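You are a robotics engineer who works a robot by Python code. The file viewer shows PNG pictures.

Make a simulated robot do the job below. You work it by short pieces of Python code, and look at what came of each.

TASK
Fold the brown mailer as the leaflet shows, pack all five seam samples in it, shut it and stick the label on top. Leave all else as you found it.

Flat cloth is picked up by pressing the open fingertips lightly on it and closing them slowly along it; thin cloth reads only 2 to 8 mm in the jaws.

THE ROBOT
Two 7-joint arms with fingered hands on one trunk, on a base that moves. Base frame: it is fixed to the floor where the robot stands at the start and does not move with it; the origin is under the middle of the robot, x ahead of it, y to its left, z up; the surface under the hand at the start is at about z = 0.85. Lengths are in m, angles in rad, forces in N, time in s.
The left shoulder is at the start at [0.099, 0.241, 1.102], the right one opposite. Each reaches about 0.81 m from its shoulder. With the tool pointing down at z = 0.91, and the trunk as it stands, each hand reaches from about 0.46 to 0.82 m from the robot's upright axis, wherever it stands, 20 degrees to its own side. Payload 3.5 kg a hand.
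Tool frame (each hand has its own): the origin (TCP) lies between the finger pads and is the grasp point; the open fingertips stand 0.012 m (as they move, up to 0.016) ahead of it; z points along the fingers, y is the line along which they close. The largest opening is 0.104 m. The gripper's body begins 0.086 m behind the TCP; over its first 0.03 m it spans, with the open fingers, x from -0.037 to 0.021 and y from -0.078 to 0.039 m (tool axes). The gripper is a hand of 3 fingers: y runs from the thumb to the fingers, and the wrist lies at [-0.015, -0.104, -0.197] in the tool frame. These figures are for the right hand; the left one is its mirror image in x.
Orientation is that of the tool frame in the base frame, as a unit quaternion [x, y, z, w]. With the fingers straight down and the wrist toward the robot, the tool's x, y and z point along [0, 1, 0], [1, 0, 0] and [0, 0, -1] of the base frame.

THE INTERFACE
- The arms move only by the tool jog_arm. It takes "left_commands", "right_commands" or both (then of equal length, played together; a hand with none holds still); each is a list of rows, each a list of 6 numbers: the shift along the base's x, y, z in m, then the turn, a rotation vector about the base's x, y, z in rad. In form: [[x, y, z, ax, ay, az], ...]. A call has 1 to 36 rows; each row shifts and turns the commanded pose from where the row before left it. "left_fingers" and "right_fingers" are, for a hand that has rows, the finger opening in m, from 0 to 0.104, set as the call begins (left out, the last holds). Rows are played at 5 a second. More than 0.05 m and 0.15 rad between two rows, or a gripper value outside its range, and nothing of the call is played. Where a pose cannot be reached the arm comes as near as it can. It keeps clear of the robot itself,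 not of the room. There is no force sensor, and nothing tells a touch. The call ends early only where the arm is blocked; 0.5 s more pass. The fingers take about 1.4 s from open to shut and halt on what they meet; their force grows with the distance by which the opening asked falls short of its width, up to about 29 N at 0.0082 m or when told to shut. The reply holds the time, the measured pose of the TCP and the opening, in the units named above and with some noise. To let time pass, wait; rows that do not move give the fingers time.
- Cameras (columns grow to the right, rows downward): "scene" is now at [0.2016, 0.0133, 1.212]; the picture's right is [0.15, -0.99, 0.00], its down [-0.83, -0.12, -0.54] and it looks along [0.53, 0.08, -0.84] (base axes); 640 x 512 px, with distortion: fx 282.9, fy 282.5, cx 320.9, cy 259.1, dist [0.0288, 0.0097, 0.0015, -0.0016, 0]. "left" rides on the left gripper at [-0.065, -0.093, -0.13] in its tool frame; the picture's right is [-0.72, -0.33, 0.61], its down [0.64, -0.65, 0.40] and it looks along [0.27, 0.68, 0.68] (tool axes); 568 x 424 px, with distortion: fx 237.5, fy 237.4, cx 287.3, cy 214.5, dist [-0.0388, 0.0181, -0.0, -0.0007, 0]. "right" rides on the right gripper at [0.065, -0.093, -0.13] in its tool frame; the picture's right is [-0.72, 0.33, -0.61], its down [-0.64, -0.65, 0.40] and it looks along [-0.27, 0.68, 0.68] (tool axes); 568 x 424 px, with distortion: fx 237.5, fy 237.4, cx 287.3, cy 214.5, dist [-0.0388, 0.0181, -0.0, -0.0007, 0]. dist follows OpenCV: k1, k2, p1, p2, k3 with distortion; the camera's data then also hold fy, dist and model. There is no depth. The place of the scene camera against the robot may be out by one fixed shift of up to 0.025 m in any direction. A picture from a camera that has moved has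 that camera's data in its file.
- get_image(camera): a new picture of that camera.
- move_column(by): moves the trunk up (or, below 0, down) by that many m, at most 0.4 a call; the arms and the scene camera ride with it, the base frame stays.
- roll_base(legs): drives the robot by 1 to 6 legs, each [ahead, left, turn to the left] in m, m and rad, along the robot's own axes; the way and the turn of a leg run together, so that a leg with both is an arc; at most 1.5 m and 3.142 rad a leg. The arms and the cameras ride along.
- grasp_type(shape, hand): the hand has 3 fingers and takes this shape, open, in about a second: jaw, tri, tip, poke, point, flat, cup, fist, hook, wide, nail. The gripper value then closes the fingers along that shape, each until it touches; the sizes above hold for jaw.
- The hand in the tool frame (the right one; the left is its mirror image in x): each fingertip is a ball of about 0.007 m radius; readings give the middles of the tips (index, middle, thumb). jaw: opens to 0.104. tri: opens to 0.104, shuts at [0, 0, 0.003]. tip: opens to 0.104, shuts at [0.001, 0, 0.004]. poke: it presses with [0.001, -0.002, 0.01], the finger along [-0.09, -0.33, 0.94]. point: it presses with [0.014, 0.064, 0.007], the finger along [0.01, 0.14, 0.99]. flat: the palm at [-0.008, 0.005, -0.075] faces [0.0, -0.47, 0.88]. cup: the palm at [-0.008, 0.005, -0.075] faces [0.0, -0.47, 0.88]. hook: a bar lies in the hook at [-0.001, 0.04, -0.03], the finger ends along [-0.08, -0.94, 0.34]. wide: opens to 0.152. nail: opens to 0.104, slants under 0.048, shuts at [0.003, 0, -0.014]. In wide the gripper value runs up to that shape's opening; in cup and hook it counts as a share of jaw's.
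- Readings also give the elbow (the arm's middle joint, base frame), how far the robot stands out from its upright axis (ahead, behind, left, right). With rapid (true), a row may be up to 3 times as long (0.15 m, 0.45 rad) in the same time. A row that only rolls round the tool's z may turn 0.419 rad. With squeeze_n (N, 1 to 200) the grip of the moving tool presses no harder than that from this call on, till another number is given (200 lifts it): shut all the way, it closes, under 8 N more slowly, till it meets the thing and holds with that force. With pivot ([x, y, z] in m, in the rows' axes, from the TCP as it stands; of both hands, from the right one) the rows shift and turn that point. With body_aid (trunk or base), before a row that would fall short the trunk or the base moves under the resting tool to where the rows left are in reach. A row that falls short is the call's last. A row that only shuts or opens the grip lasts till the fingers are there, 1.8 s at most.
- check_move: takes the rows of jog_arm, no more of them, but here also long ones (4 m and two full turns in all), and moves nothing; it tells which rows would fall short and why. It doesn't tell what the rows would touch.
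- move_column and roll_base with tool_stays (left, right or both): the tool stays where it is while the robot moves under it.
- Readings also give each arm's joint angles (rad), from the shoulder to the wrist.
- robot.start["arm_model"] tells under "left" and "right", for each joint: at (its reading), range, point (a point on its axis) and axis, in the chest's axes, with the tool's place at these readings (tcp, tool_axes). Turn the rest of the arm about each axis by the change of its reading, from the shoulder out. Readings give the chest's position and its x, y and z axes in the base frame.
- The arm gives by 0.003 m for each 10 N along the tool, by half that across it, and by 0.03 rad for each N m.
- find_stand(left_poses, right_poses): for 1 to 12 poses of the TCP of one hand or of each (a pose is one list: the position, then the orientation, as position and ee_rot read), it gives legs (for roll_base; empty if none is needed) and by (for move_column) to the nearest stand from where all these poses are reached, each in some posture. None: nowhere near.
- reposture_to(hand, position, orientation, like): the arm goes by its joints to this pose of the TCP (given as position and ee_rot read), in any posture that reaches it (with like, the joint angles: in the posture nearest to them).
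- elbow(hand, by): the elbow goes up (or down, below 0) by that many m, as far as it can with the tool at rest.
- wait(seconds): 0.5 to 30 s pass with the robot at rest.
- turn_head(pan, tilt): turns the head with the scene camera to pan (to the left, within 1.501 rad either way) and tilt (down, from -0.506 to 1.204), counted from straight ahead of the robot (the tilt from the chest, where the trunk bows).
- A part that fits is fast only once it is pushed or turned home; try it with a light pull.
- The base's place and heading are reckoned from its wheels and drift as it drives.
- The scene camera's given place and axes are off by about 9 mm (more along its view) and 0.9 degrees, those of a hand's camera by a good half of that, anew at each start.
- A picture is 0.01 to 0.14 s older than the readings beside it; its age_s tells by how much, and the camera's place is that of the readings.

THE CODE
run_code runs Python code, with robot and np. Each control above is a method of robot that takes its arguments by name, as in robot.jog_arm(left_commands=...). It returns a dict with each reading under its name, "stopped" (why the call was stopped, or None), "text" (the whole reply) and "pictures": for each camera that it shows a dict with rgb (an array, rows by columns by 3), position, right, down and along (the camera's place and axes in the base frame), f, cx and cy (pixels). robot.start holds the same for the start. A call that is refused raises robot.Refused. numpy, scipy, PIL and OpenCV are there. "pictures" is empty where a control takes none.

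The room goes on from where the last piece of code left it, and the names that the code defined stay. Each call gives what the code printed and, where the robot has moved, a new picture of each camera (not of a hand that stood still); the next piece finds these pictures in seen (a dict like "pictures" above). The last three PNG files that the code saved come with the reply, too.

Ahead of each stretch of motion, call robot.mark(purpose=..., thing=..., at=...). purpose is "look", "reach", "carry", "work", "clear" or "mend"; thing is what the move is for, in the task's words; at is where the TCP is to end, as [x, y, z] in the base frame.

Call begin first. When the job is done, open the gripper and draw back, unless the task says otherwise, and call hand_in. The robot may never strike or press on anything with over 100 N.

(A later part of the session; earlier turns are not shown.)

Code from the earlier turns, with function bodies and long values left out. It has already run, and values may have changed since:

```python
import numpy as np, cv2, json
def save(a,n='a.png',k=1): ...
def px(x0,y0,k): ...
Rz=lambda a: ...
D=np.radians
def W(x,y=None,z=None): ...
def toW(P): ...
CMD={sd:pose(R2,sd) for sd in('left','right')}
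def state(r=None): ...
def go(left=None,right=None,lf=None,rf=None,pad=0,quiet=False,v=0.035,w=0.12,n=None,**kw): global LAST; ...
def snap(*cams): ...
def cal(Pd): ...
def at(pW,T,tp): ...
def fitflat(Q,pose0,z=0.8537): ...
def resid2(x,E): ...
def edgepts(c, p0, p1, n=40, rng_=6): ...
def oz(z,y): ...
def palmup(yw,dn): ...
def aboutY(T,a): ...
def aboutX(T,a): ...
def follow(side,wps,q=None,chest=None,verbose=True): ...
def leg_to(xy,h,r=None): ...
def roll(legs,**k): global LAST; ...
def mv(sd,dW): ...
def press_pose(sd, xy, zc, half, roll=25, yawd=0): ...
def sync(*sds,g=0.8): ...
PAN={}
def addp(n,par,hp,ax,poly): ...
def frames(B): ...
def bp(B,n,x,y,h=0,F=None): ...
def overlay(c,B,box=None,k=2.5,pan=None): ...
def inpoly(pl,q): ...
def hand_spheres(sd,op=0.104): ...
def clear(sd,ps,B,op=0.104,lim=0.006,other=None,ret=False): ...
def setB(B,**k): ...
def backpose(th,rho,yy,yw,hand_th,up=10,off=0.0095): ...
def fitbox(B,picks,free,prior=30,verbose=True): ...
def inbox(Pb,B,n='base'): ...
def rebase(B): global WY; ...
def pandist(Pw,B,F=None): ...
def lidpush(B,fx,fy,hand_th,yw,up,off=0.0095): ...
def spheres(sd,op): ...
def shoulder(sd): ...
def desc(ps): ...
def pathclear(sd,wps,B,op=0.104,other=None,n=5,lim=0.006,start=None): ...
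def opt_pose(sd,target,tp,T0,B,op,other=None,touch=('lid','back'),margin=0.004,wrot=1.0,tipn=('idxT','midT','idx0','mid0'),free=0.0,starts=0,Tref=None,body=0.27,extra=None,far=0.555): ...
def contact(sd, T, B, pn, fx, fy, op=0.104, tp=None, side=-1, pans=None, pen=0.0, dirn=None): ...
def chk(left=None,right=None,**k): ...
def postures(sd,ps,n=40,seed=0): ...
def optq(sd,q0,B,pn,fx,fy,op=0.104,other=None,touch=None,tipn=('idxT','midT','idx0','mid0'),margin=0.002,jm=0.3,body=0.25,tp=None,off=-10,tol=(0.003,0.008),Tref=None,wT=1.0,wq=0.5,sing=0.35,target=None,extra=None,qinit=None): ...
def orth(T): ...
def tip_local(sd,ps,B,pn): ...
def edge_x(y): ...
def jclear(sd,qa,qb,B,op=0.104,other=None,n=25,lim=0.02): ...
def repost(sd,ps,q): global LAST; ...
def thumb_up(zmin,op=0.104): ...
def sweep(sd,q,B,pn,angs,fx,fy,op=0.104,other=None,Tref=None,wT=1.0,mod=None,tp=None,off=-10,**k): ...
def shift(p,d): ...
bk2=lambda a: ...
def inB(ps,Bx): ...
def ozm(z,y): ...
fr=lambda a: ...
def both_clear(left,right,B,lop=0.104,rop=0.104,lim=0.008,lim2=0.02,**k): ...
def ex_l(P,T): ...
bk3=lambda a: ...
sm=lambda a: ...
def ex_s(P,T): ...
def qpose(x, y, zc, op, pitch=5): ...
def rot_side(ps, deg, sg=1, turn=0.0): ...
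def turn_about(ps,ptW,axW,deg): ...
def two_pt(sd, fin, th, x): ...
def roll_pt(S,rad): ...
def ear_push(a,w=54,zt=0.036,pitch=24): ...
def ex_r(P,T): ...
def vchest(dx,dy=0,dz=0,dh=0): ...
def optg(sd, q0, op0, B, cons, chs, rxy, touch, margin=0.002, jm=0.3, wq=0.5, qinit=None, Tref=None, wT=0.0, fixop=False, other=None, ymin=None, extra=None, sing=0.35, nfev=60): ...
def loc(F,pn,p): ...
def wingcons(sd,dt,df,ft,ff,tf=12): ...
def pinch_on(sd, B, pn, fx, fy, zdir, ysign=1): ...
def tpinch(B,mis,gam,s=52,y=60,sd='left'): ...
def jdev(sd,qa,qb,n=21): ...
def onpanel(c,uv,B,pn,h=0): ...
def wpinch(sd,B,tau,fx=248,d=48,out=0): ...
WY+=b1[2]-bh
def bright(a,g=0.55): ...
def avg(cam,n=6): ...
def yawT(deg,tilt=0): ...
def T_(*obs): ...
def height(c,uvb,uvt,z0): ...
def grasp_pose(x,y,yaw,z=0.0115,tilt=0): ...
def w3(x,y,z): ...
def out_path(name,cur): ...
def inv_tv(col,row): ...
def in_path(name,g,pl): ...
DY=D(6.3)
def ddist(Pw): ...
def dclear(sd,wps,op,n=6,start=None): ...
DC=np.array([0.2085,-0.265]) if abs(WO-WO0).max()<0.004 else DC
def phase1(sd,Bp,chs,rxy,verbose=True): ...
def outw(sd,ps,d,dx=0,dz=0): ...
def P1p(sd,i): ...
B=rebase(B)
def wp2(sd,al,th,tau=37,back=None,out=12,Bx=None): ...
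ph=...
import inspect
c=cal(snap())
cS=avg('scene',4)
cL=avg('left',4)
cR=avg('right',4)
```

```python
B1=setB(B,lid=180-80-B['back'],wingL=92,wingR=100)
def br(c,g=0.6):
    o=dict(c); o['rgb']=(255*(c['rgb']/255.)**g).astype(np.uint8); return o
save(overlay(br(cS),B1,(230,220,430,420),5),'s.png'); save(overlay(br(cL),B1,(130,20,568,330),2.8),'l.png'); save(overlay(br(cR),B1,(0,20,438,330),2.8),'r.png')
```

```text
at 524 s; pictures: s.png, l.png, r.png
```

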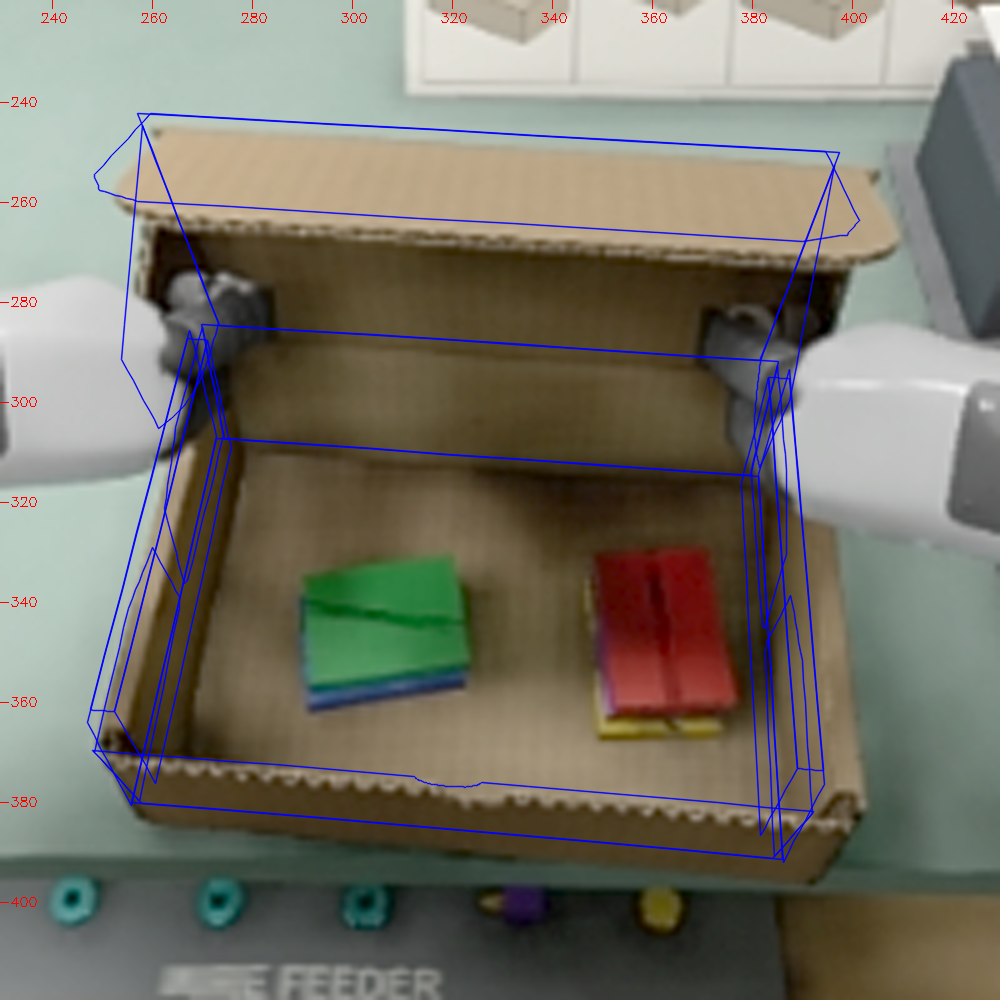

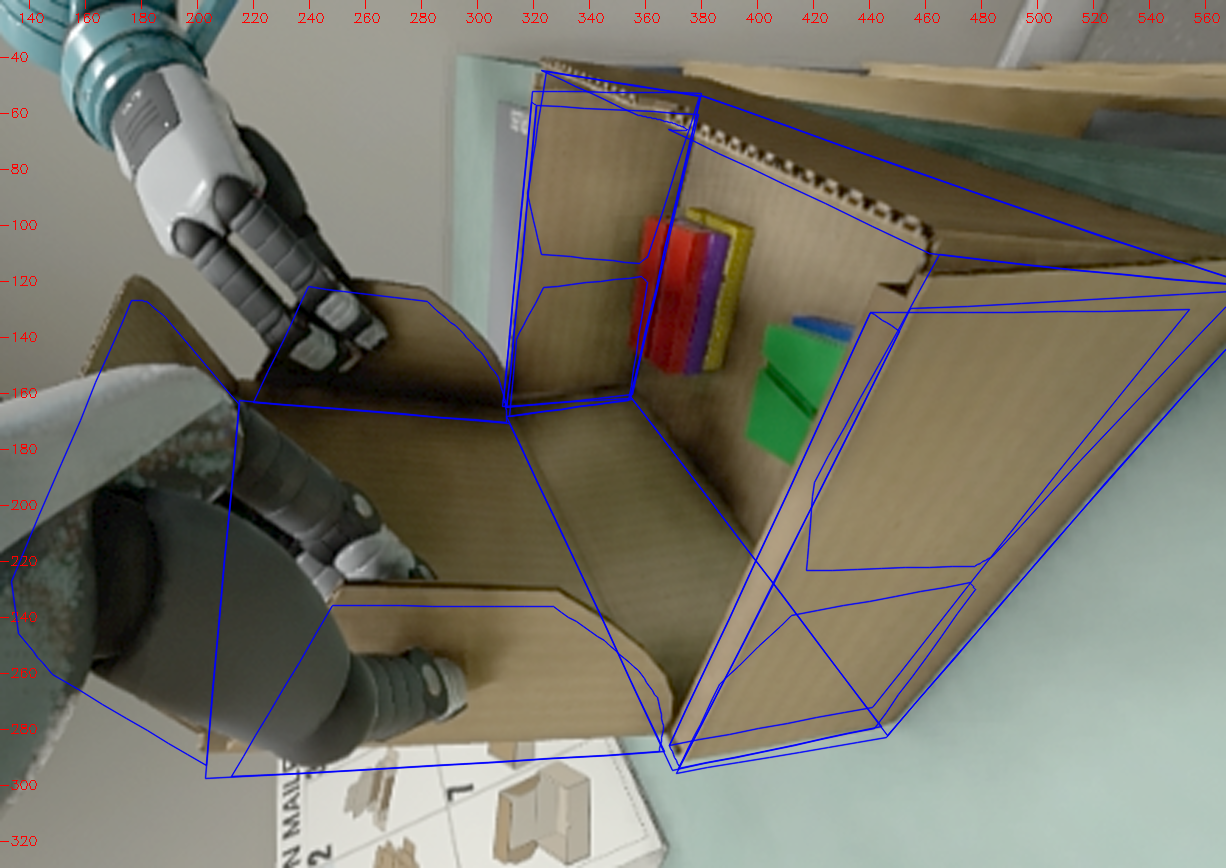

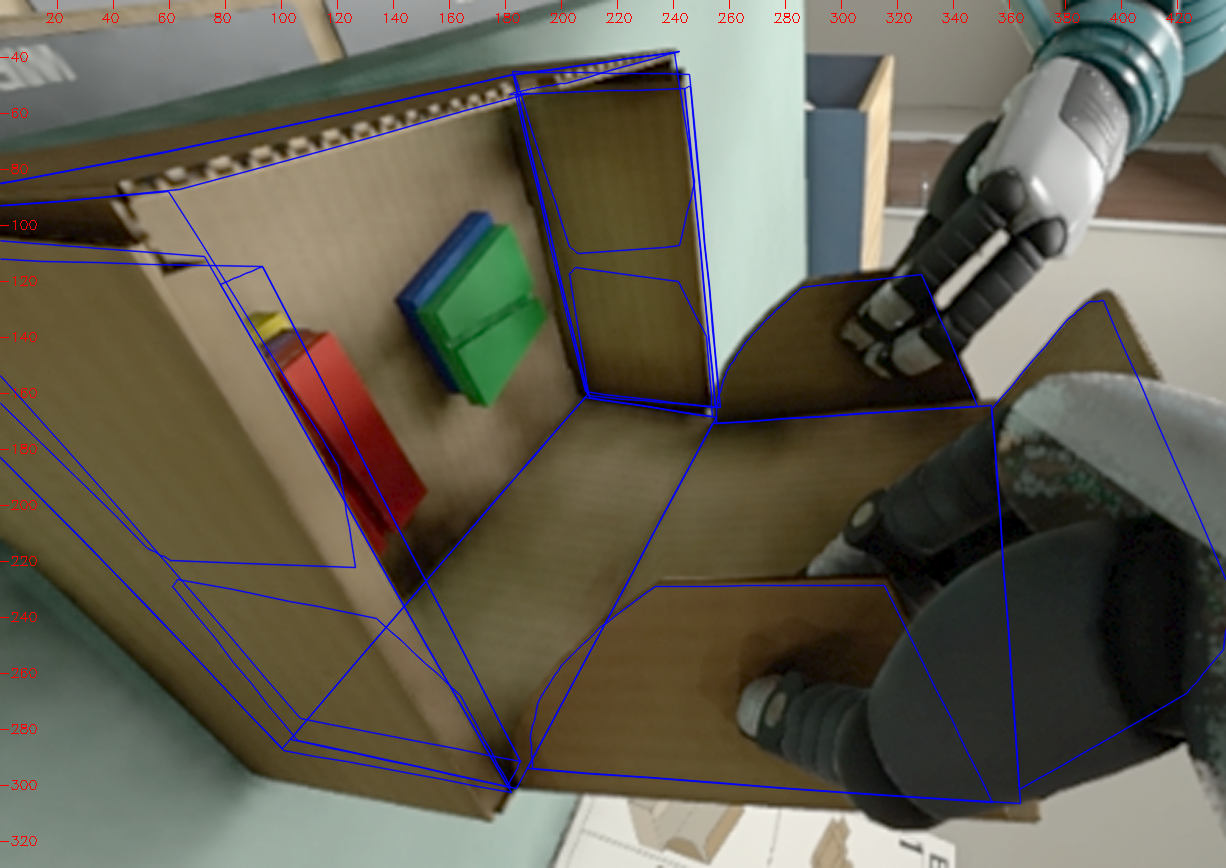

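```python
pl=px(130,20,2.8); pr=px(0,20,2.8); ps=px(230,220,5)
picks=[(cL,'wingL',216,174.7,pl(560,588)),(cL,'wingL',271,174.7,pl(340,583)),(cL,'wingR',216,-174.7,pl(420,287)),(cL,'front',-153,113,pl(931,230)),(cL,'front',-153,-113,pl(541,63)),
(cL,'sideL',77,195,pl(683,763)),(cL,'sideL',77,116.5,pl(892,723)),(cL,'sideL',-77,195,pl(925,276)),(cL,'lid',301,106,pl(203,750)),
(cR,'wingR',216,-174.7,pr(660,578)),(cR,'wingR',271,-174.7,pr(890,578)),(cR,'wingL',216,174.7,pr(803,280)),(cR,'front',-153,-113,pr(120,185)),(cR,'front',-153,113,pr(675,50)),
(cR,'sideR',77,-195,pr(493,820)),(cR,'sideR',77,-116.5,pr(252,772)),(cR,'sideR',-77,-195,pr(130,245)),(cR,'lid',301,-106,pr(1038,820)),
(cS,'lid',301,106,ps(153,131)),(cS,'lid',301,-106,ps(878,174)),(cS,'front',-153,113,ps(103,757)),(cS,'front',-153,-113,ps(850,828))]
B2=fitbox(B1,picks,['x','y','yaw','front','back','lid','wingL','wingR','sideL','sideR'])
print('alpha',180-B2['back']-B2['lid'])
for nm,o in {'wingL216':((cL,pl(560,588)),(cR,pr(803,280))),'wingR216':((cL,pl(420,287)),(cR,pr(660,578))),'frontL':((cL,pl(931,230)),(cR,pr(675,50)),(cS,ps(103,757))),'frontR':((cL,pl(541,63)),(cR,pr(120,185)),(cS,ps(850,828))),'lidL':((cL,pl(203,750)),(cS,ps(153,131))),'lidR':((cR,pr(1038,820)),(cS,ps(878,174)))}.items():
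    print(nm,T_(*o))
```

```text
{'x': -4.1, 'y': -6.8, 'yaw': -0.1, 'front': 84.6, 'back': 87.5, 'lid': 12.3, 'wingL': 87.3, 'wingR': 103.7, 'sideL': 85.5, 'sideR': 88.3} res [[-2.3, -0.3], [-4.1, 0.5], [1.9, 0.6], [-8.3, -1.0], [-1.2, -0.7], [-1.4, 0.6], [-4.8, -3.3], [-1.3, 3.1], [-0.3, -1.4], [-3.5, -0.3], [-0.6, -0.7], [-0.6, -1.6], [1.0, -1.9], [-0.4, -1.4], [-0.7, -1.9], [2.6, -3.3], [-1.8, -0.5], [-3.6, -0.7], [0.6, -0.7], [-2.5, -1.1], [1.7, 0.4], [-2.6, -1.1]]
alpha 80.19745322545398
wingL216 (array([ -1.6, 102.3, 129. ]), [[-1.9, 0.8], [-1.0, -0.5]])
wingR216 (array([ -2. , -97. , 132.4]), [[-0.0, 0.0], [-0.1, -0.0]])
frontL (array([-86.5, 109.6,  77.7]), [[-1.9, 2.4], [-0.4, -1.0], [-0.1, 0.1]])
frontR (array([ -87.3, -121.9,   77.9]), [[-1.0, -0.8], [-7.1, -0.4], [-1.3, -0.8]])
lidL (array([ 49.7, 100.3, 224.2]), [[0.4, -0.5], [-0.2, -0.2]])
lidR (array([  46.2, -115.5,  226.6]), [[0.3, 0.6], [-0.3, 0.1]])
at 524 s; pictures: none, as the robot has not moved
```

```python
print(DC,DY)
DCb=W(np.r_[DC[:2],0]); DYb=DY+WY if abs(DY)<1 else None
B=setB(B2,sideL=90,sideR=90); B=rebase(B); DC=np.r_[toW(DCb)[:2],DC[2:]] if len(DC)>2 else toW(DCb)[:2]
print(DC); state()
print({sd:(toW(CMD[sd][0])*1000).round(1) for sd in CMD})
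def wings(al,thL,thR,dx=0,dy=0,tau=37,oL=12,oR=12):
    Bx=setB(B,x=dx,y=dy)
    return wp2('left',al,thL,tau,None,oL,Bx)[0],wp2('right',al,thR,tau,None,oR,Bx)[0],setB(Bx,wingL=thL,wingR=thR,lid=180-al-B['back'])
for al,tl,tr in [(80,87.3,103.7),(72,98,110),(65,98,110),(55,98,110),(44,97,108)]:
    l,r_,Bk=wings(al,tl,tr); print(al,(toW(l[0])*1000).round(1),(toW(r_[0])*1000).round(1),clear('left',l,Bk,0.004),clear('right',r_,Bk,0.006))
for sd in ph: print([(toW(p[0])*1000).round(1) for p in ph[sd]], [ (Rz(-WY)@p[1][:,2]).round(2) for p in ph[sd]])
```

```text
[ 0.2085 -0.265 ] 0.10995574287564276
[ 0.213  -0.2578]
left wide w 0.0042 TCP [ 25.3 106.5 161.7] err [-0.6 -1.5  0.7] rot [-0.   0.2  0.4] q [ 0.62  0.94 -0.92  2.31  0.73 -0.63 -0.66]
   tipsW [[23.3, 103.0, 157.2], [32.9, 100.5, 169.2], [28.1, 114.8, 160.5]] tool [[-5.0, 2.8, 1.9], [10.0, 6.9, 1.6], [1.8, -8.4, 1.8]]
right jaw w 0.0071 TCP [ 25.4 -98.1 162.2] err [-0.8 -3.8  1.2] rot [-0.1 -0.4 -0. ] q [ 0.4   0.92 -0.74  2.43  0.49 -0.76 -0.51]
   tipsW [[22.0, -90.3, 156.6], [32.3, -92.4, 170.3], [24.3, -104.3, 159.2]] tool [[7.1, 6.9, 2.1], [-10.0, 6.6, 0.7], [2.4, -6.6, 0.3]]
{'left': array([ 25.9, 108. , 161. ]), 'right': array([ 26.2, -94.3, 161. ])}
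80 [ 21.1 108.4 161.1] [ 22.2 -96.2 161.3] [('wingL', 'thT', -0.9)] [('wingR', 'thT', 0.1)]
72 [ 10.6 100.4 152.3] [ 12.5 -91.6 152.9] [('wingL', 'thT', -0.9)] [('wingR', 'thT', 0.1)]
65 [  2.2 100.4 143.3] [  4.1 -91.6 144.2] [('wingL', 'thT', -0.9)] [('wingR', 'thT', 0.1)]
55 [ -7.8 100.4 129. ] [ -6.1 -91.6 130.2] [('wingL', 'thT', -0.9)] [('wingR', 'thT', 0.1)]
44 [-15.8 101.2 111.3] [-14.6 -93.1 112.6] [('wingL', 'thT', -0.9)] [('wingR', 'thT', 0.1)]
[array([ 50.4, 108.1, 173.2]), array([ 25.9, 108. , 161. ]), array([  5.3, 108. , 143.3]), array([ -7.1, 108. , 124.3]), array([-13.7, 108. , 108.1])] [array([ 0.55, -0.13, -0.82]), array([ 0.75, -0.13, -0.65]), array([ 0.89, -0.13, -0.44]), array([ 0.96, -0.13, -0.24]), array([ 0.99, -0.14, -0.1 ])]
[array([ 50.8, -94.2, 173.2]), array([ 26.2, -94.3, 161. ]), array([  5.7, -94.3, 143.3]), array([ -6.8, -94.3, 124.3]), array([-13.3, -94.4, 108.1])] [array([ 0.55,  0.13, -0.82]), array([ 0.75,  0.13, -0.65]), array([ 0.89,  0.13, -0.44]), array([ 0.96,  0.14, -0.24]), array([ 0.98,  0.14, -0.1 ])]
at 524 s; pictures: none, as the robot has not moved
```

```python
hg=bp(B,'lid',153,0); print(hg)
def lower(da,dyL=0,dyR=0,dx=0,n=3,base=None):
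    base=base or CMD; o={}
    for sd,dy in (('left',dyL),('right',dyR)):
        o[sd]=[shift(turn_about(base[sd],hg,[0,1,0],-da*(i+1)/n),[dx*(i+1)/n,dy*min(1,(i+1)/max(1,n-1)),0]) for i in range(n)]
    return o
o=lower(14,-0.010,0.002)
for sd in o: follow(sd,o[sd])
chk(**o)
robot.mark(purpose='work',thing='brown mailer lid: fold wings in and lower',at=o['left'][-1][0].tolist())
go(**o,v=0.012,w=0.06,pad=1)
cS=avg('scene',3); cL=avg('left',3); cR=avg('right',3)
B1=setB(B,lid=180-66-B['back'],wingL=96,wingR=110,y=-3)
save(overlay(br(cS),B1,(230,220,430,420),5),'s.png'); save(overlay(br(cL),B1,(130,20,568,380),2.6),'l.png'); save(overlay(br(cR),B1,(0,20,438,380),2.6),'r.png')
```

```text
[0.0793 0.     0.0791]
[ 0.53  0.94 -0.9   2.34  0.59 -0.57 -0.66] 0.0 elbow [-0.28  0.46  0.24] wrist [-0.12  0.23  0.27]
[ 0.43  0.91 -0.87  2.35  0.43 -0.52 -0.67] 0.0 elbow [-0.3   0.46  0.23] wrist [-0.14  0.23  0.25]
[ 0.32  0.9  -0.84  2.34  0.3  -0.45 -0.69] 0.0 elbow [-0.32  0.45  0.22] wrist [-0.15  0.23  0.23]
[ 0.31  0.9  -0.74  2.45  0.35 -0.71 -0.52] 0.0 elbow [-0.25 -0.47  0.22] wrist [-0.12 -0.22  0.27]
[ 0.21  0.88 -0.73  2.45  0.2  -0.64 -0.54] 0.0 elbow [-0.26 -0.47  0.21] wrist [-0.14 -0.22  0.25]
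[ 0.1   0.86 -0.71  2.44  0.06 -0.56 -0.56] 0.0 elbow [-0.29 -0.47  0.2 ] wrist [-0.15 -0.22  0.23]
every row is in reach
left wide w 0.0046 TCP [  6.1  98.  146.6] err [-1.5 -0.1  0.9] rot [-0.   0.   0.5] q [ 0.31  0.89 -0.83  2.35  0.28 -0.46 -0.68]
   tipsW [[5.3, 94.5, 141.8], [11.8, 94.2, 155.9], [9.1, 107.4, 145.3]] tool [[-5.0, 2.8, 1.9], [10.4, 4.7, 1.3], [1.2, -9.7, 2.0]]
right jaw w 0.0076 TCP [  6.9 -94.2 148.3] err [-1.1 -1.9  2.5] rot [ 0.1 -0.1  0.1] q [ 0.1   0.87 -0.7   2.44  0.06 -0.55 -0.55]
   tipsW [[6.4, -87.9, 145.0], [11.6, -88.6, 157.8], [9.2, -101.3, 146.9]] tool [[3.7, 5.8, 1.9], [-10.0, 6.6, 0.7], [-0.5, -7.4, 1.7]]
at 525 s; pictures: scene, right, left, s.png, l.png, r.png
```

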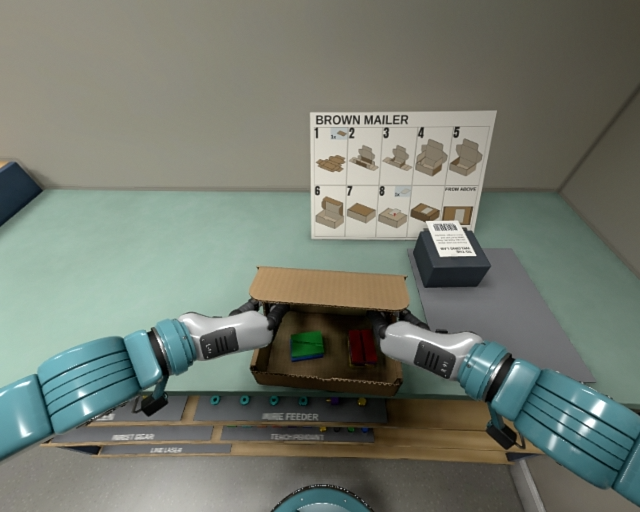

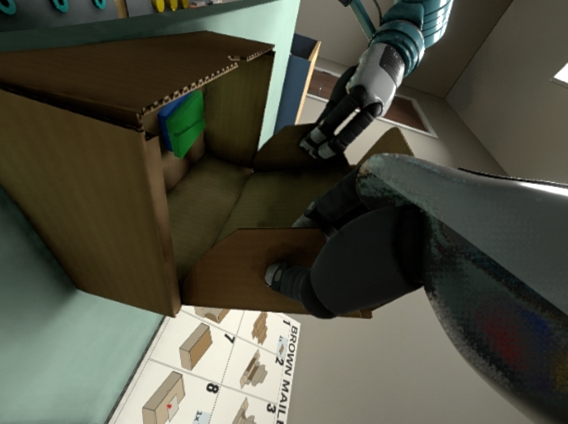

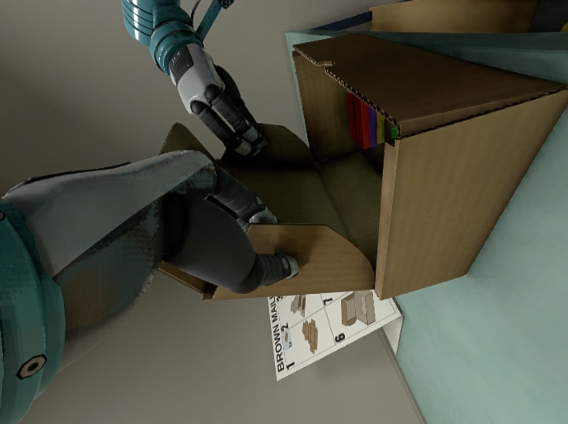

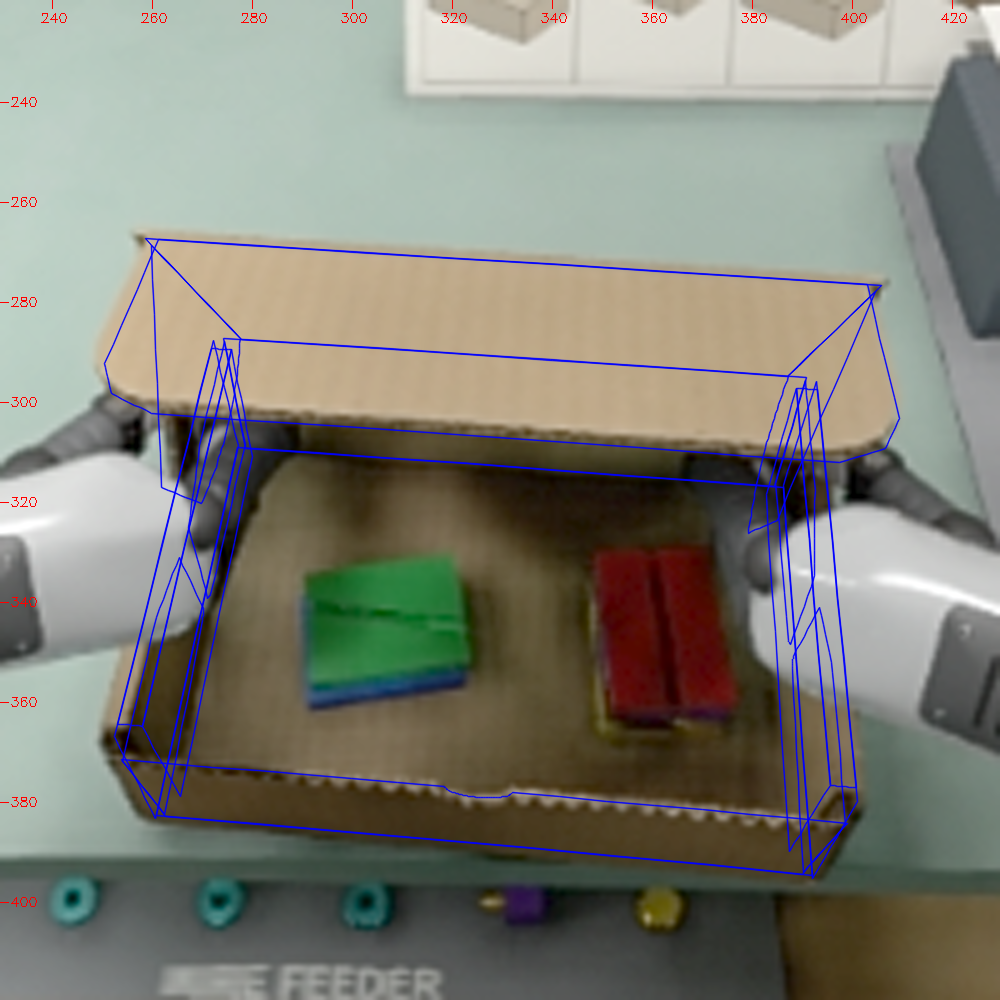

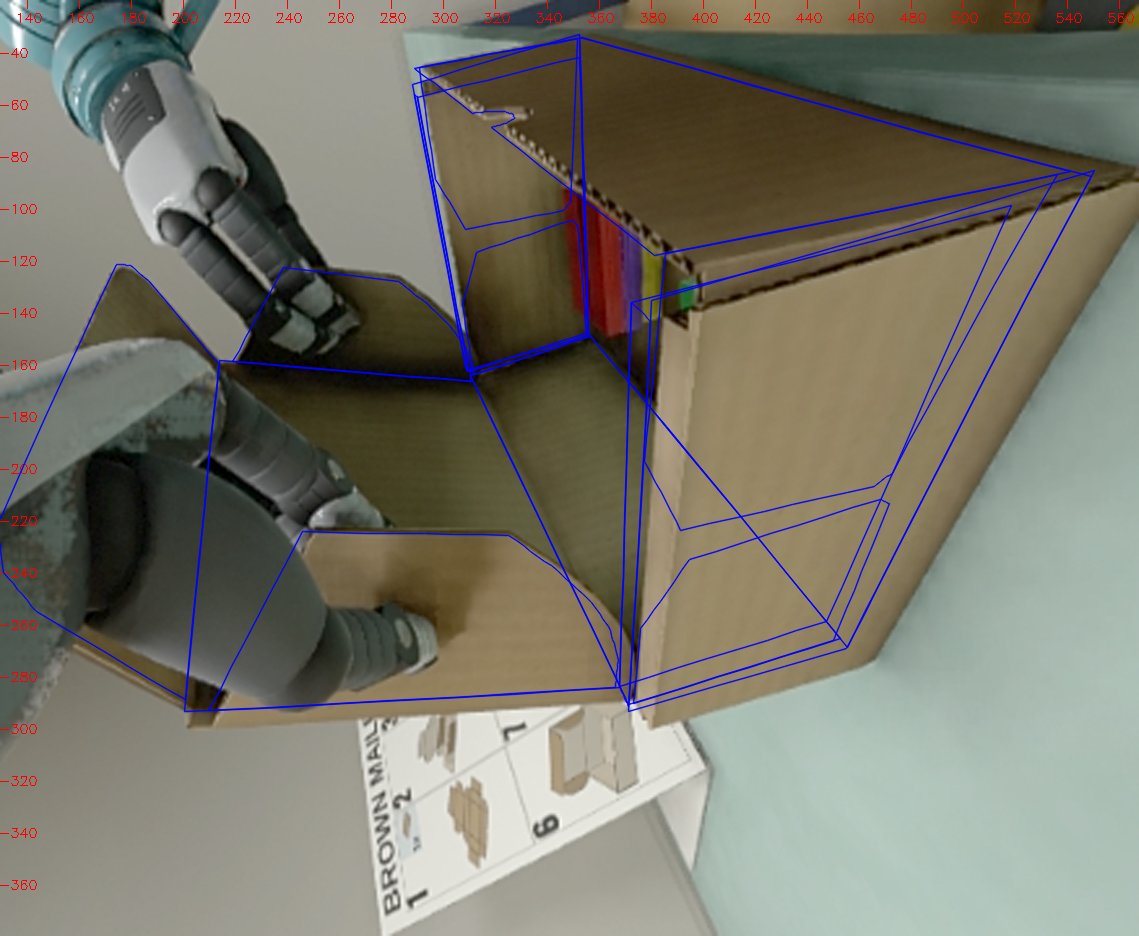

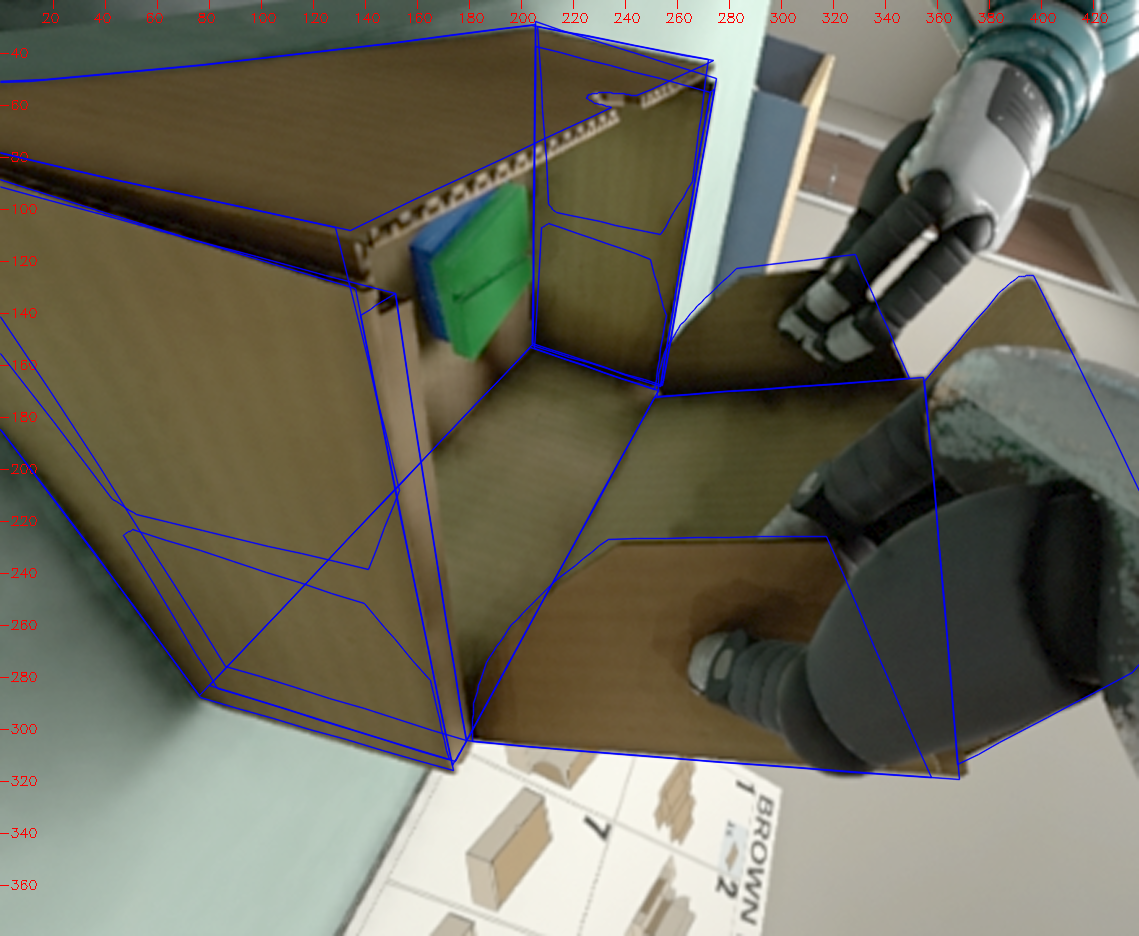

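```python
o=lower(22,0.002,-0.002,0.0,n=4)
for sd in o:
    follow(sd,o[sd])
    for i,p in enumerate(o[sd]):
        Bk=setB(B,lid=180-(66-22*(i+1)/4)-B['back'],wingL=99,wingR=106)
        print(sd,(toW(p[0])*1000).round(1),clear(sd,p,Bk,0.006,0.02))
chk(**o)
```

```text
[ 0.19  0.88 -0.8   2.32  0.16 -0.34 -0.71] 0.0001 elbow [-0.34  0.45  0.21] wrist [-0.17  0.23  0.21]
[ 0.07  0.84 -0.74  2.28  0.03 -0.22 -0.75] 0.0001 elbow [-0.36  0.44  0.2 ] wrist [-0.18  0.23  0.19]
[-0.03  0.78 -0.68  2.22 -0.06 -0.09 -0.81] 0.0001 elbow [-0.39  0.43  0.18] wrist [-0.19  0.23  0.16]
[-0.11  0.72 -0.63  2.15 -0.14  0.05 -0.88] 0.0001 elbow [-0.4   0.41  0.17] wrist [-0.19  0.23  0.13]
left [  1.6  98.7 138.5] [('tuck', 'palm0', 11.5), ('wingL', 'thT', -1.7)]
left [ -3.7  99.4 130.8] [('tuck', 'palm0', 11.5), ('wingL', 'thT', -1.0)]
left [ -8.3 100.  122.6] [('tuck', 'palm0', 11.5), ('wingL', 'thT', -0.3)]
left [-12. 100. 114.] [('tuck', 'palm0', 11.5), ('wingL', 'thT', -0.3)]
[-0.02  0.82 -0.67  2.41 -0.1  -0.45 -0.58] 0.0001 elbow [-0.31 -0.46  0.19] wrist [-0.16 -0.22  0.21]
[-0.14  0.76 -0.61  2.36 -0.24 -0.31 -0.61] 0.0001 elbow [-0.34 -0.45  0.18] wrist [-0.18 -0.22  0.19]
[-0.24  0.68 -0.55  2.3  -0.36 -0.16 -0.65] 0.0001 elbow [-0.37 -0.44  0.17] wrist [-0.19 -0.23  0.16]
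[-0.32  0.59 -0.48  2.22 -0.45  0.   -0.72] 0.0001 elbow [-0.4  -0.41  0.17] wrist [-0.19 -0.23  0.14]
right [  1.9 -92.9 138.6] [('tuck', 'palm0', 11.3), ('wingR', 'thT', -3.0)]
right [ -3.4 -93.6 130.9] [('tuck', 'palm0', 11.3), ('wingR', 'thT', -2.3)]
right [ -8.  -94.3 122.8] [('tuck', 'palm0', 11.3), ('wingR', 'thT', -1.7)]
right [-11.8 -94.3 114.2] [('tuck', 'palm0', 11.3), ('wingR', 'thT', -1.7)]
every row is in reach
at 525 s; pictures: scene
```

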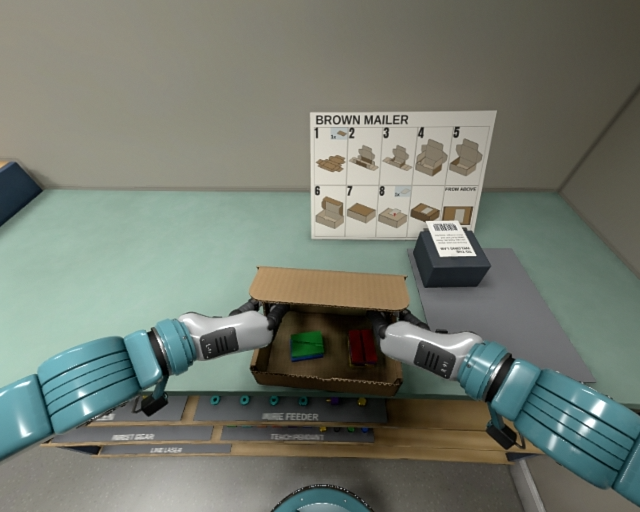

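```python
for sd in o:
    o[sd][2]=shift(o[sd][2],[0.006,0,0]); o[sd][3]=shift(o[sd][3],[0.018,0,0]); o[sd].append(shift(o[sd][3],[0.012,0,0]))
chk(**o)
robot.mark(purpose='work',thing='brown mailer lid: lower with wings inside the walls',at=o['left'][-1][0].tolist())
go(**o,v=0.010,w=0.05,pad=1)
cS=avg('scene',3); cL=avg('left',3); cR=avg('right',3)
B1=setB(B,lid=180-44-B['back'],wingL=99,wingR=105,x=30)
save(overlay(br(cS),B1,(230,220,430,420),5),'s.png'); save(overlay(br(cL),B1,(100,20,538,400),2.6),'l.png'); save(overlay(br(cR),B1,(30,20,468,400),2.6),'r.png')
```

```text
every row is in reach
left wide w 0.0046 TCP [ 16.9 100.1 115.1] err [-1.   0.1  1.1] rot [-0.6  0.2  0.4] q [ 0.01  0.7  -0.68  2.08 -0.11  0.04 -0.84]
   tipsW [[18.3, 97.5, 110.0], [18.7, 96.4, 125.8], [21.1, 110.1, 116.8]] tool [[-5.2, 1.8, 2.1], [10.4, 4.7, 1.3], [3.2, -10.1, 2.7]]
right jaw w 0.0074 TCP [ 18.  -97.5 114.4] err [-0.2 -3.2  0.2] rot [-0.1 -0.3 -0.3] q [-0.22  0.6  -0.5   2.16 -0.42 -0.01 -0.68]
   tipsW [[17.7, -92.1, 110.8], [20.4, -91.9, 124.5], [21.4, -104.4, 115.0]] tool [[4.1, 5.0, 0.7], [-9.7, 6.3, 2.3], [-1.6, -7.2, 2.4]]
at 528 s; pictures: scene, right, left, s.png, l.png, r.png
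```

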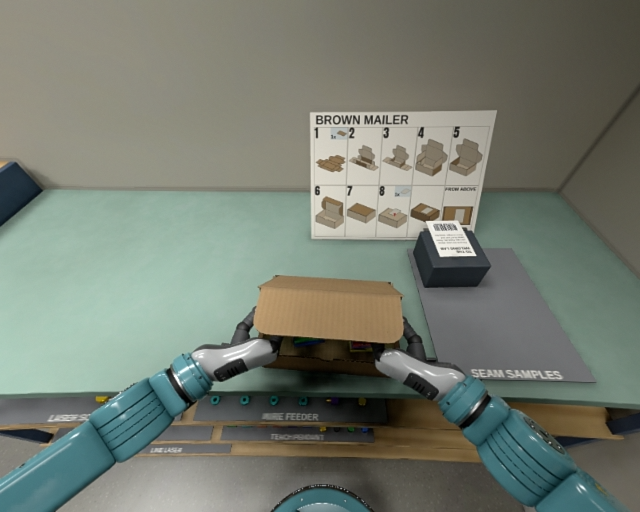

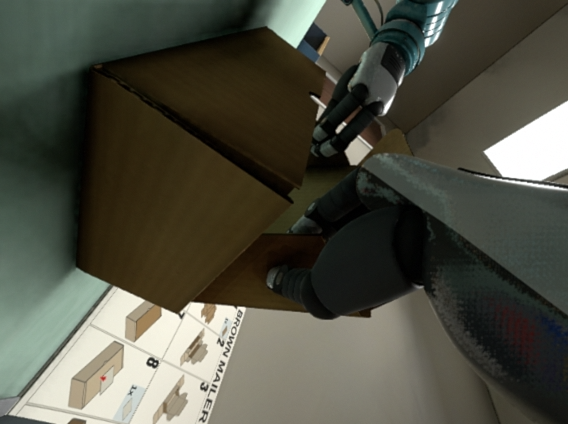

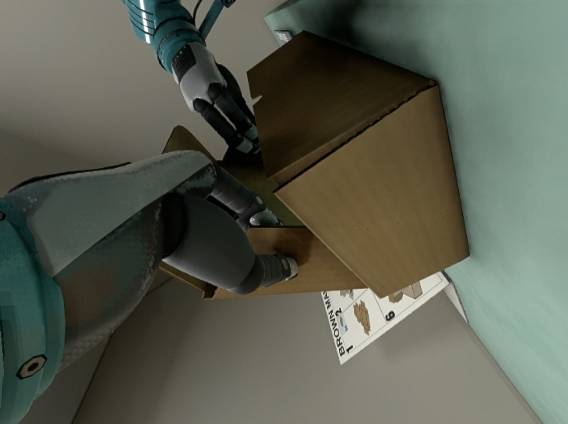

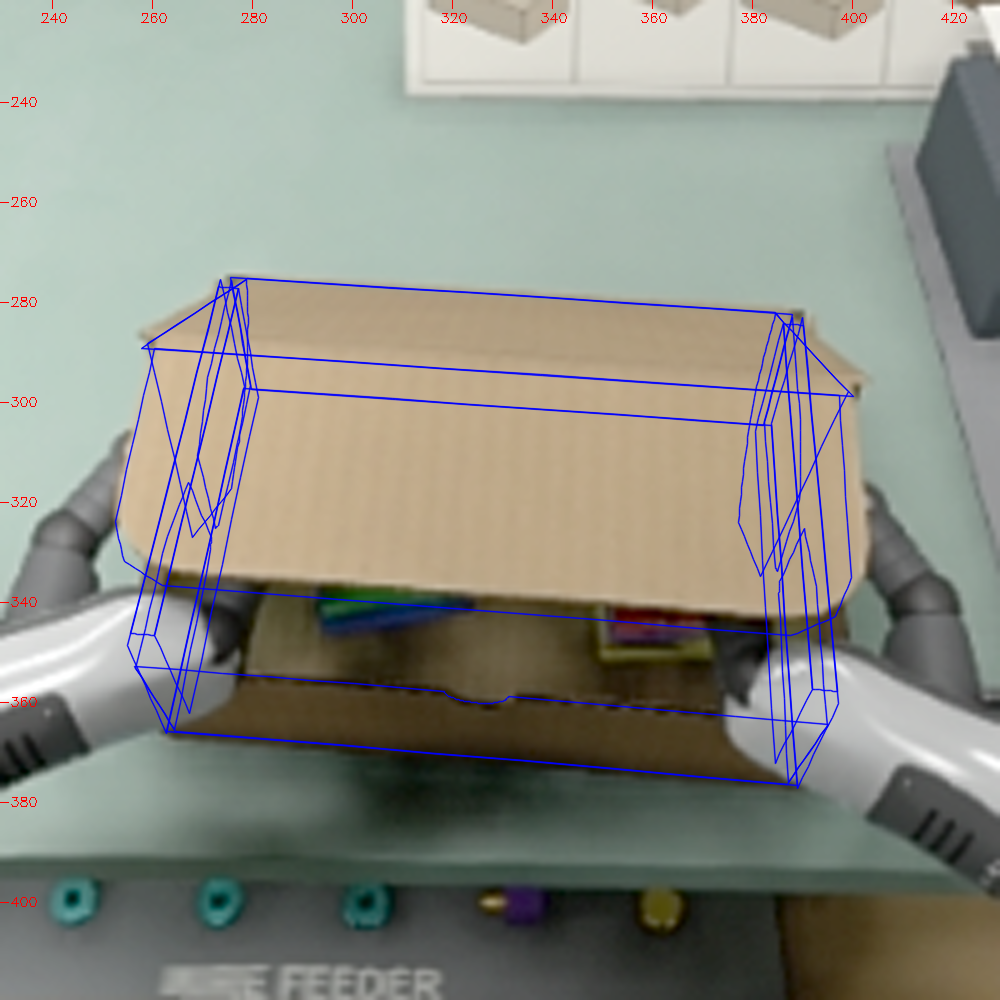

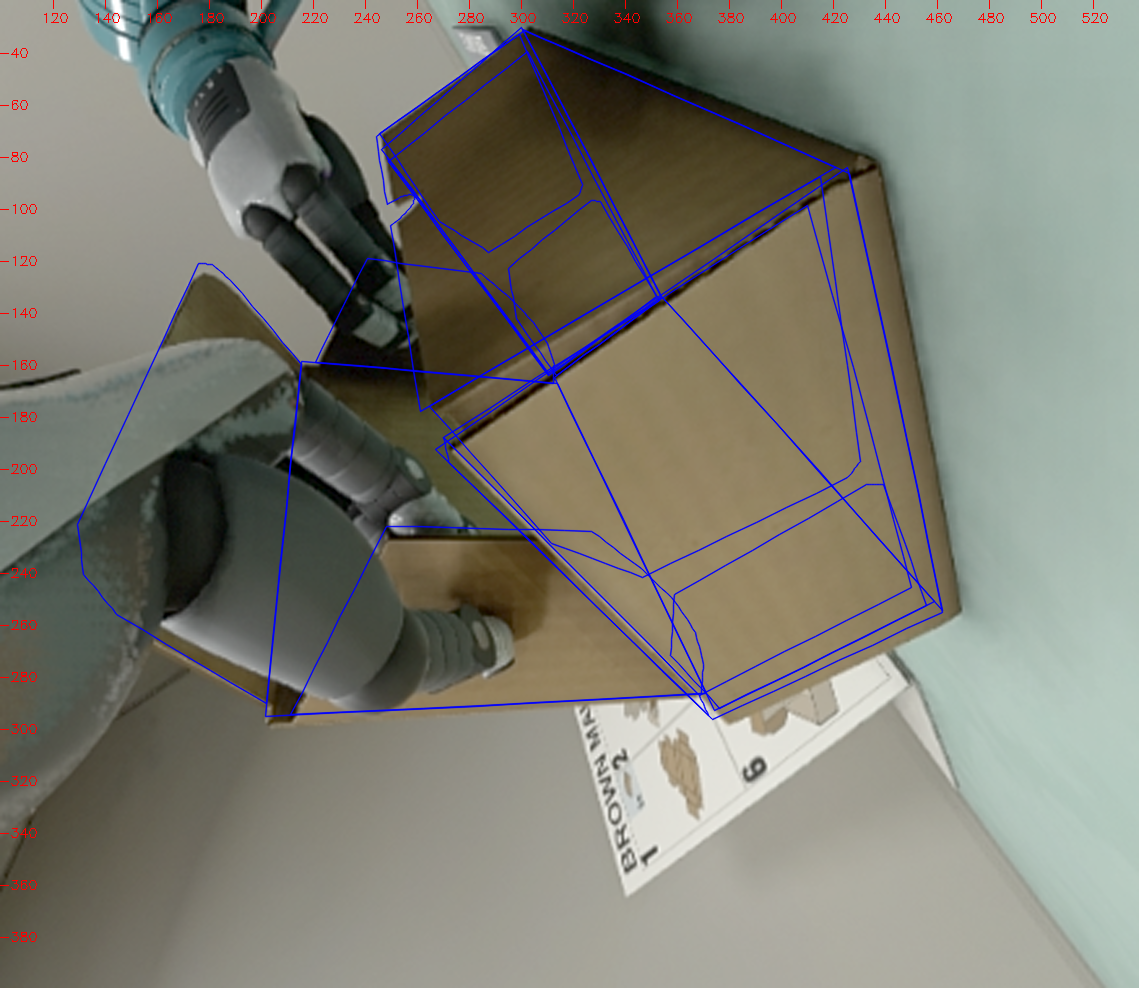

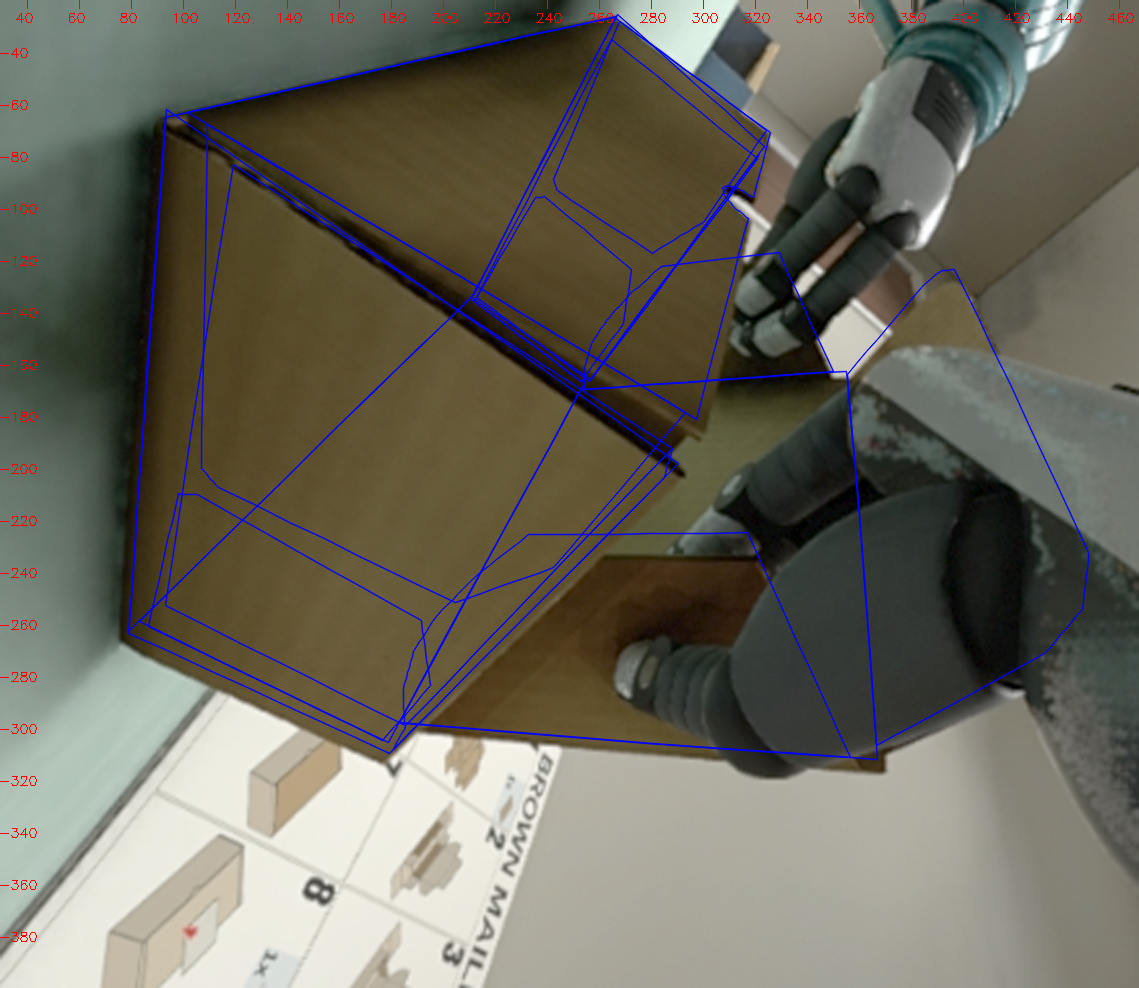

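```python
pl=px(100,20,2.6); pr=px(30,20,2.6); ps=px(230,220,5)
picks=[(cL,'wingL',271,174.7,pl(388,538)),(cL,'front',-153,113,pl(428,403)),(cL,'front',-153,-113,pl(381,135)),(cL,'sideL',77,195,pl(727,722)),(cL,'sideL',-77,195,pl(448,448)),(cL,'lid',301,106,pl(270,723)),(cL,'base',-76,-116.5,pl(524,30)),
(cR,'wingR',271,-174.7,pr(765,557)),(cR,'front',-153,-113,pr(702,438)),(cR,'front',-153,113,pr(769,133)),(cR,'sideR',77,-195,pr(387,763)),(cR,'sideR',-77,-195,pr(683,474)),(cR,'lid',301,-106,pr(885,770)),(cR,'base',-76,116.5,pr(617,15)),
(cS,'lid',301,106,ps(138,336)),(cS,'lid',301,-106,ps(868,381)),(cS,'tuck',372,85,ps(165,568)),(cS,'tuck',372,-85,ps(795,617)),(cS,'sideR',77,-195,ps(812,313))]
B2=fitbox(B1,picks,['x','y','yaw','front','back','lid','tuck','wingL','wingR'])
print('alpha',180-B2['back']-B2['lid'])
from scipy.optimize import linprog
def feas(al,be,r,s=50,Ml=0.35,Mf=0.15,Mt=0.38,muf=0.35,mub=0.35,Wt=2.0):
    a=D(al); g=D(al-be); u=np.array([-np.cos(a),np.sin(a)]); nl=np.array([-np.sin(a),-np.cos(a)]); t=np.array([-np.cos(g),np.sin(g)]); nt=np.array([-np.sin(g),-np.cos(g)])
    F=Mt*min(1,(be-52)/40)/(s/1000); pt=0.148*u+s/1000*t; tq=lambda p,f:p[1]*f[0]-p[0]*f[1]
    # vars N,Tl,Tt,m(slack to maximise)
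    def lin(N,Tl,Tt):
        f1=N*nl+Tl*u; f2=F*nt+Tt*t; return np.array([-(tq(r/1000*u,f1)+tq(pt,f2)),(f1+f2)[0],Wt-(f1+f2)[1]])
    c0=lin(0,0,0); J=np.c_[lin(1,0,0)-c0,lin(0,1,0)-c0,lin(0,0,1)-c0]
    A=[np.r_[J[0],0],np.r_[-J[0],0],np.r_[J[1]-mub*J[2],1],[-muf,1,0,0],[-muf,-1,0,0],[0,0,1,0],[0,0,-1,0]]; b=[Ml+Mf-c0[0],c0[0]-(Ml-Mf),-(c0[1]-mub*c0[2]),0,0,muf*F,muf*F]
    so=linprog([0,0,0,-1],A,b,bounds=[(0,40),(None,None),(None,None),(None,None)]); return None if so.x is None else so.x.round(1).tolist()
for r_ in (30,45,60,80):
    for muf in (0.1,0.35):
        print(r_,muf,[feas(a,b,r_,muf=muf) for a,b in [(43,65),(41,78),(38,90),(34,104),(28,104)]])
```

```text
{'x': 31.0, 'y': -1.2, 'yaw': -0.1, 'front': 84.3, 'back': 88.5, 'lid': 45.7, 'tuck': 52.4, 'wingL': 97.1, 'wingR': 101.6} res [[-4.4, 0.3], [-2.0, 3.1], [-1.7, 0.6], [-5.7, -1.8], [-3.4, 0.8], [-1.4, -0.9], [-0.3, 0.5], [-2.9, -0.5], [-3.1, -5.4], [0.0, 0.7], [-0.1, -2.0], [-3.3, -1.5], [-2.3, 0.5], [-1.0, 1.8], [1.5, -0.5], [-1.9, 0.4], [0.0, -0.0], [0.5, 0.3], [-1.2, 0.5]]
alpha 45.77438712778885
30 0.1 [[8.5, 0.9, -0.2, 8.7], [5.8, 0.6, -0.5, 4.2], [8.2, 0.8, -0.7, 3.7], [16.7, 1.7, -0.8, 9.2], [16.7, 1.7, -0.8, 7.7]]
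30 0.35 [[11.3, 3.9, -0.9, 12.2], [11.7, 4.1, -1.7, 10.3], [17.1, 6.0, -2.5, 13.0], [25.8, 9.0, -2.7, 20.3], [25.8, 9.0, -2.7, 19.0]]
45 0.1 [[5.7, 0.6, -0.2, 5.9], [3.8, 0.4, -0.5, 2.3], [5.5, 0.5, -0.7, 1.1], [11.1, 1.1, -0.8, 4.1], [11.1, 1.1, -0.8, 3.0]]
45 0.35 [[7.5, 2.6, -0.9, 8.0], [7.8, 2.7, -1.7, 6.0], [11.4, 4.0, -2.5, 6.8], [17.2, 6.0, -2.7, 11.1], [17.2, 6.0, -2.7, 10.1]]
60 0.1 [[4.3, 0.4, -0.2, 4.5], [2.9, 0.3, -0.5, 1.4], [4.1, 0.4, -0.7, -0.2], [8.4, 0.8, -0.8, 1.6], [8.4, 0.8, -0.8, 0.6]]
60 0.35 [[5.6, 2.0, -0.9, 5.9], [5.9, 2.0, -1.7, 3.8], [8.5, 3.0, -2.5, 3.6], [12.9, 4.5, -2.7, 6.5], [12.9, 4.5, -2.7, 5.7]]
80 0.1 [[3.2, 0.3, -0.2, 3.5], [2.2, 0.2, -0.5, 0.7], [3.1, 0.3, -0.7, -1.2], [6.3, 0.6, -0.8, -0.3], [6.3, 0.6, -0.8, -1.1]]
80 0.35 [[4.2, 1.5, -0.9, 4.4], [4.4, 1.5, -1.7, 2.2], [6.4, 2.2, -2.5, 1.3], [9.7, 3.4, -2.7, 3.0], [9.7, 3.4, -2.7, 2.4]]
at 528 s; pictures: none, as the robot has not moved
```

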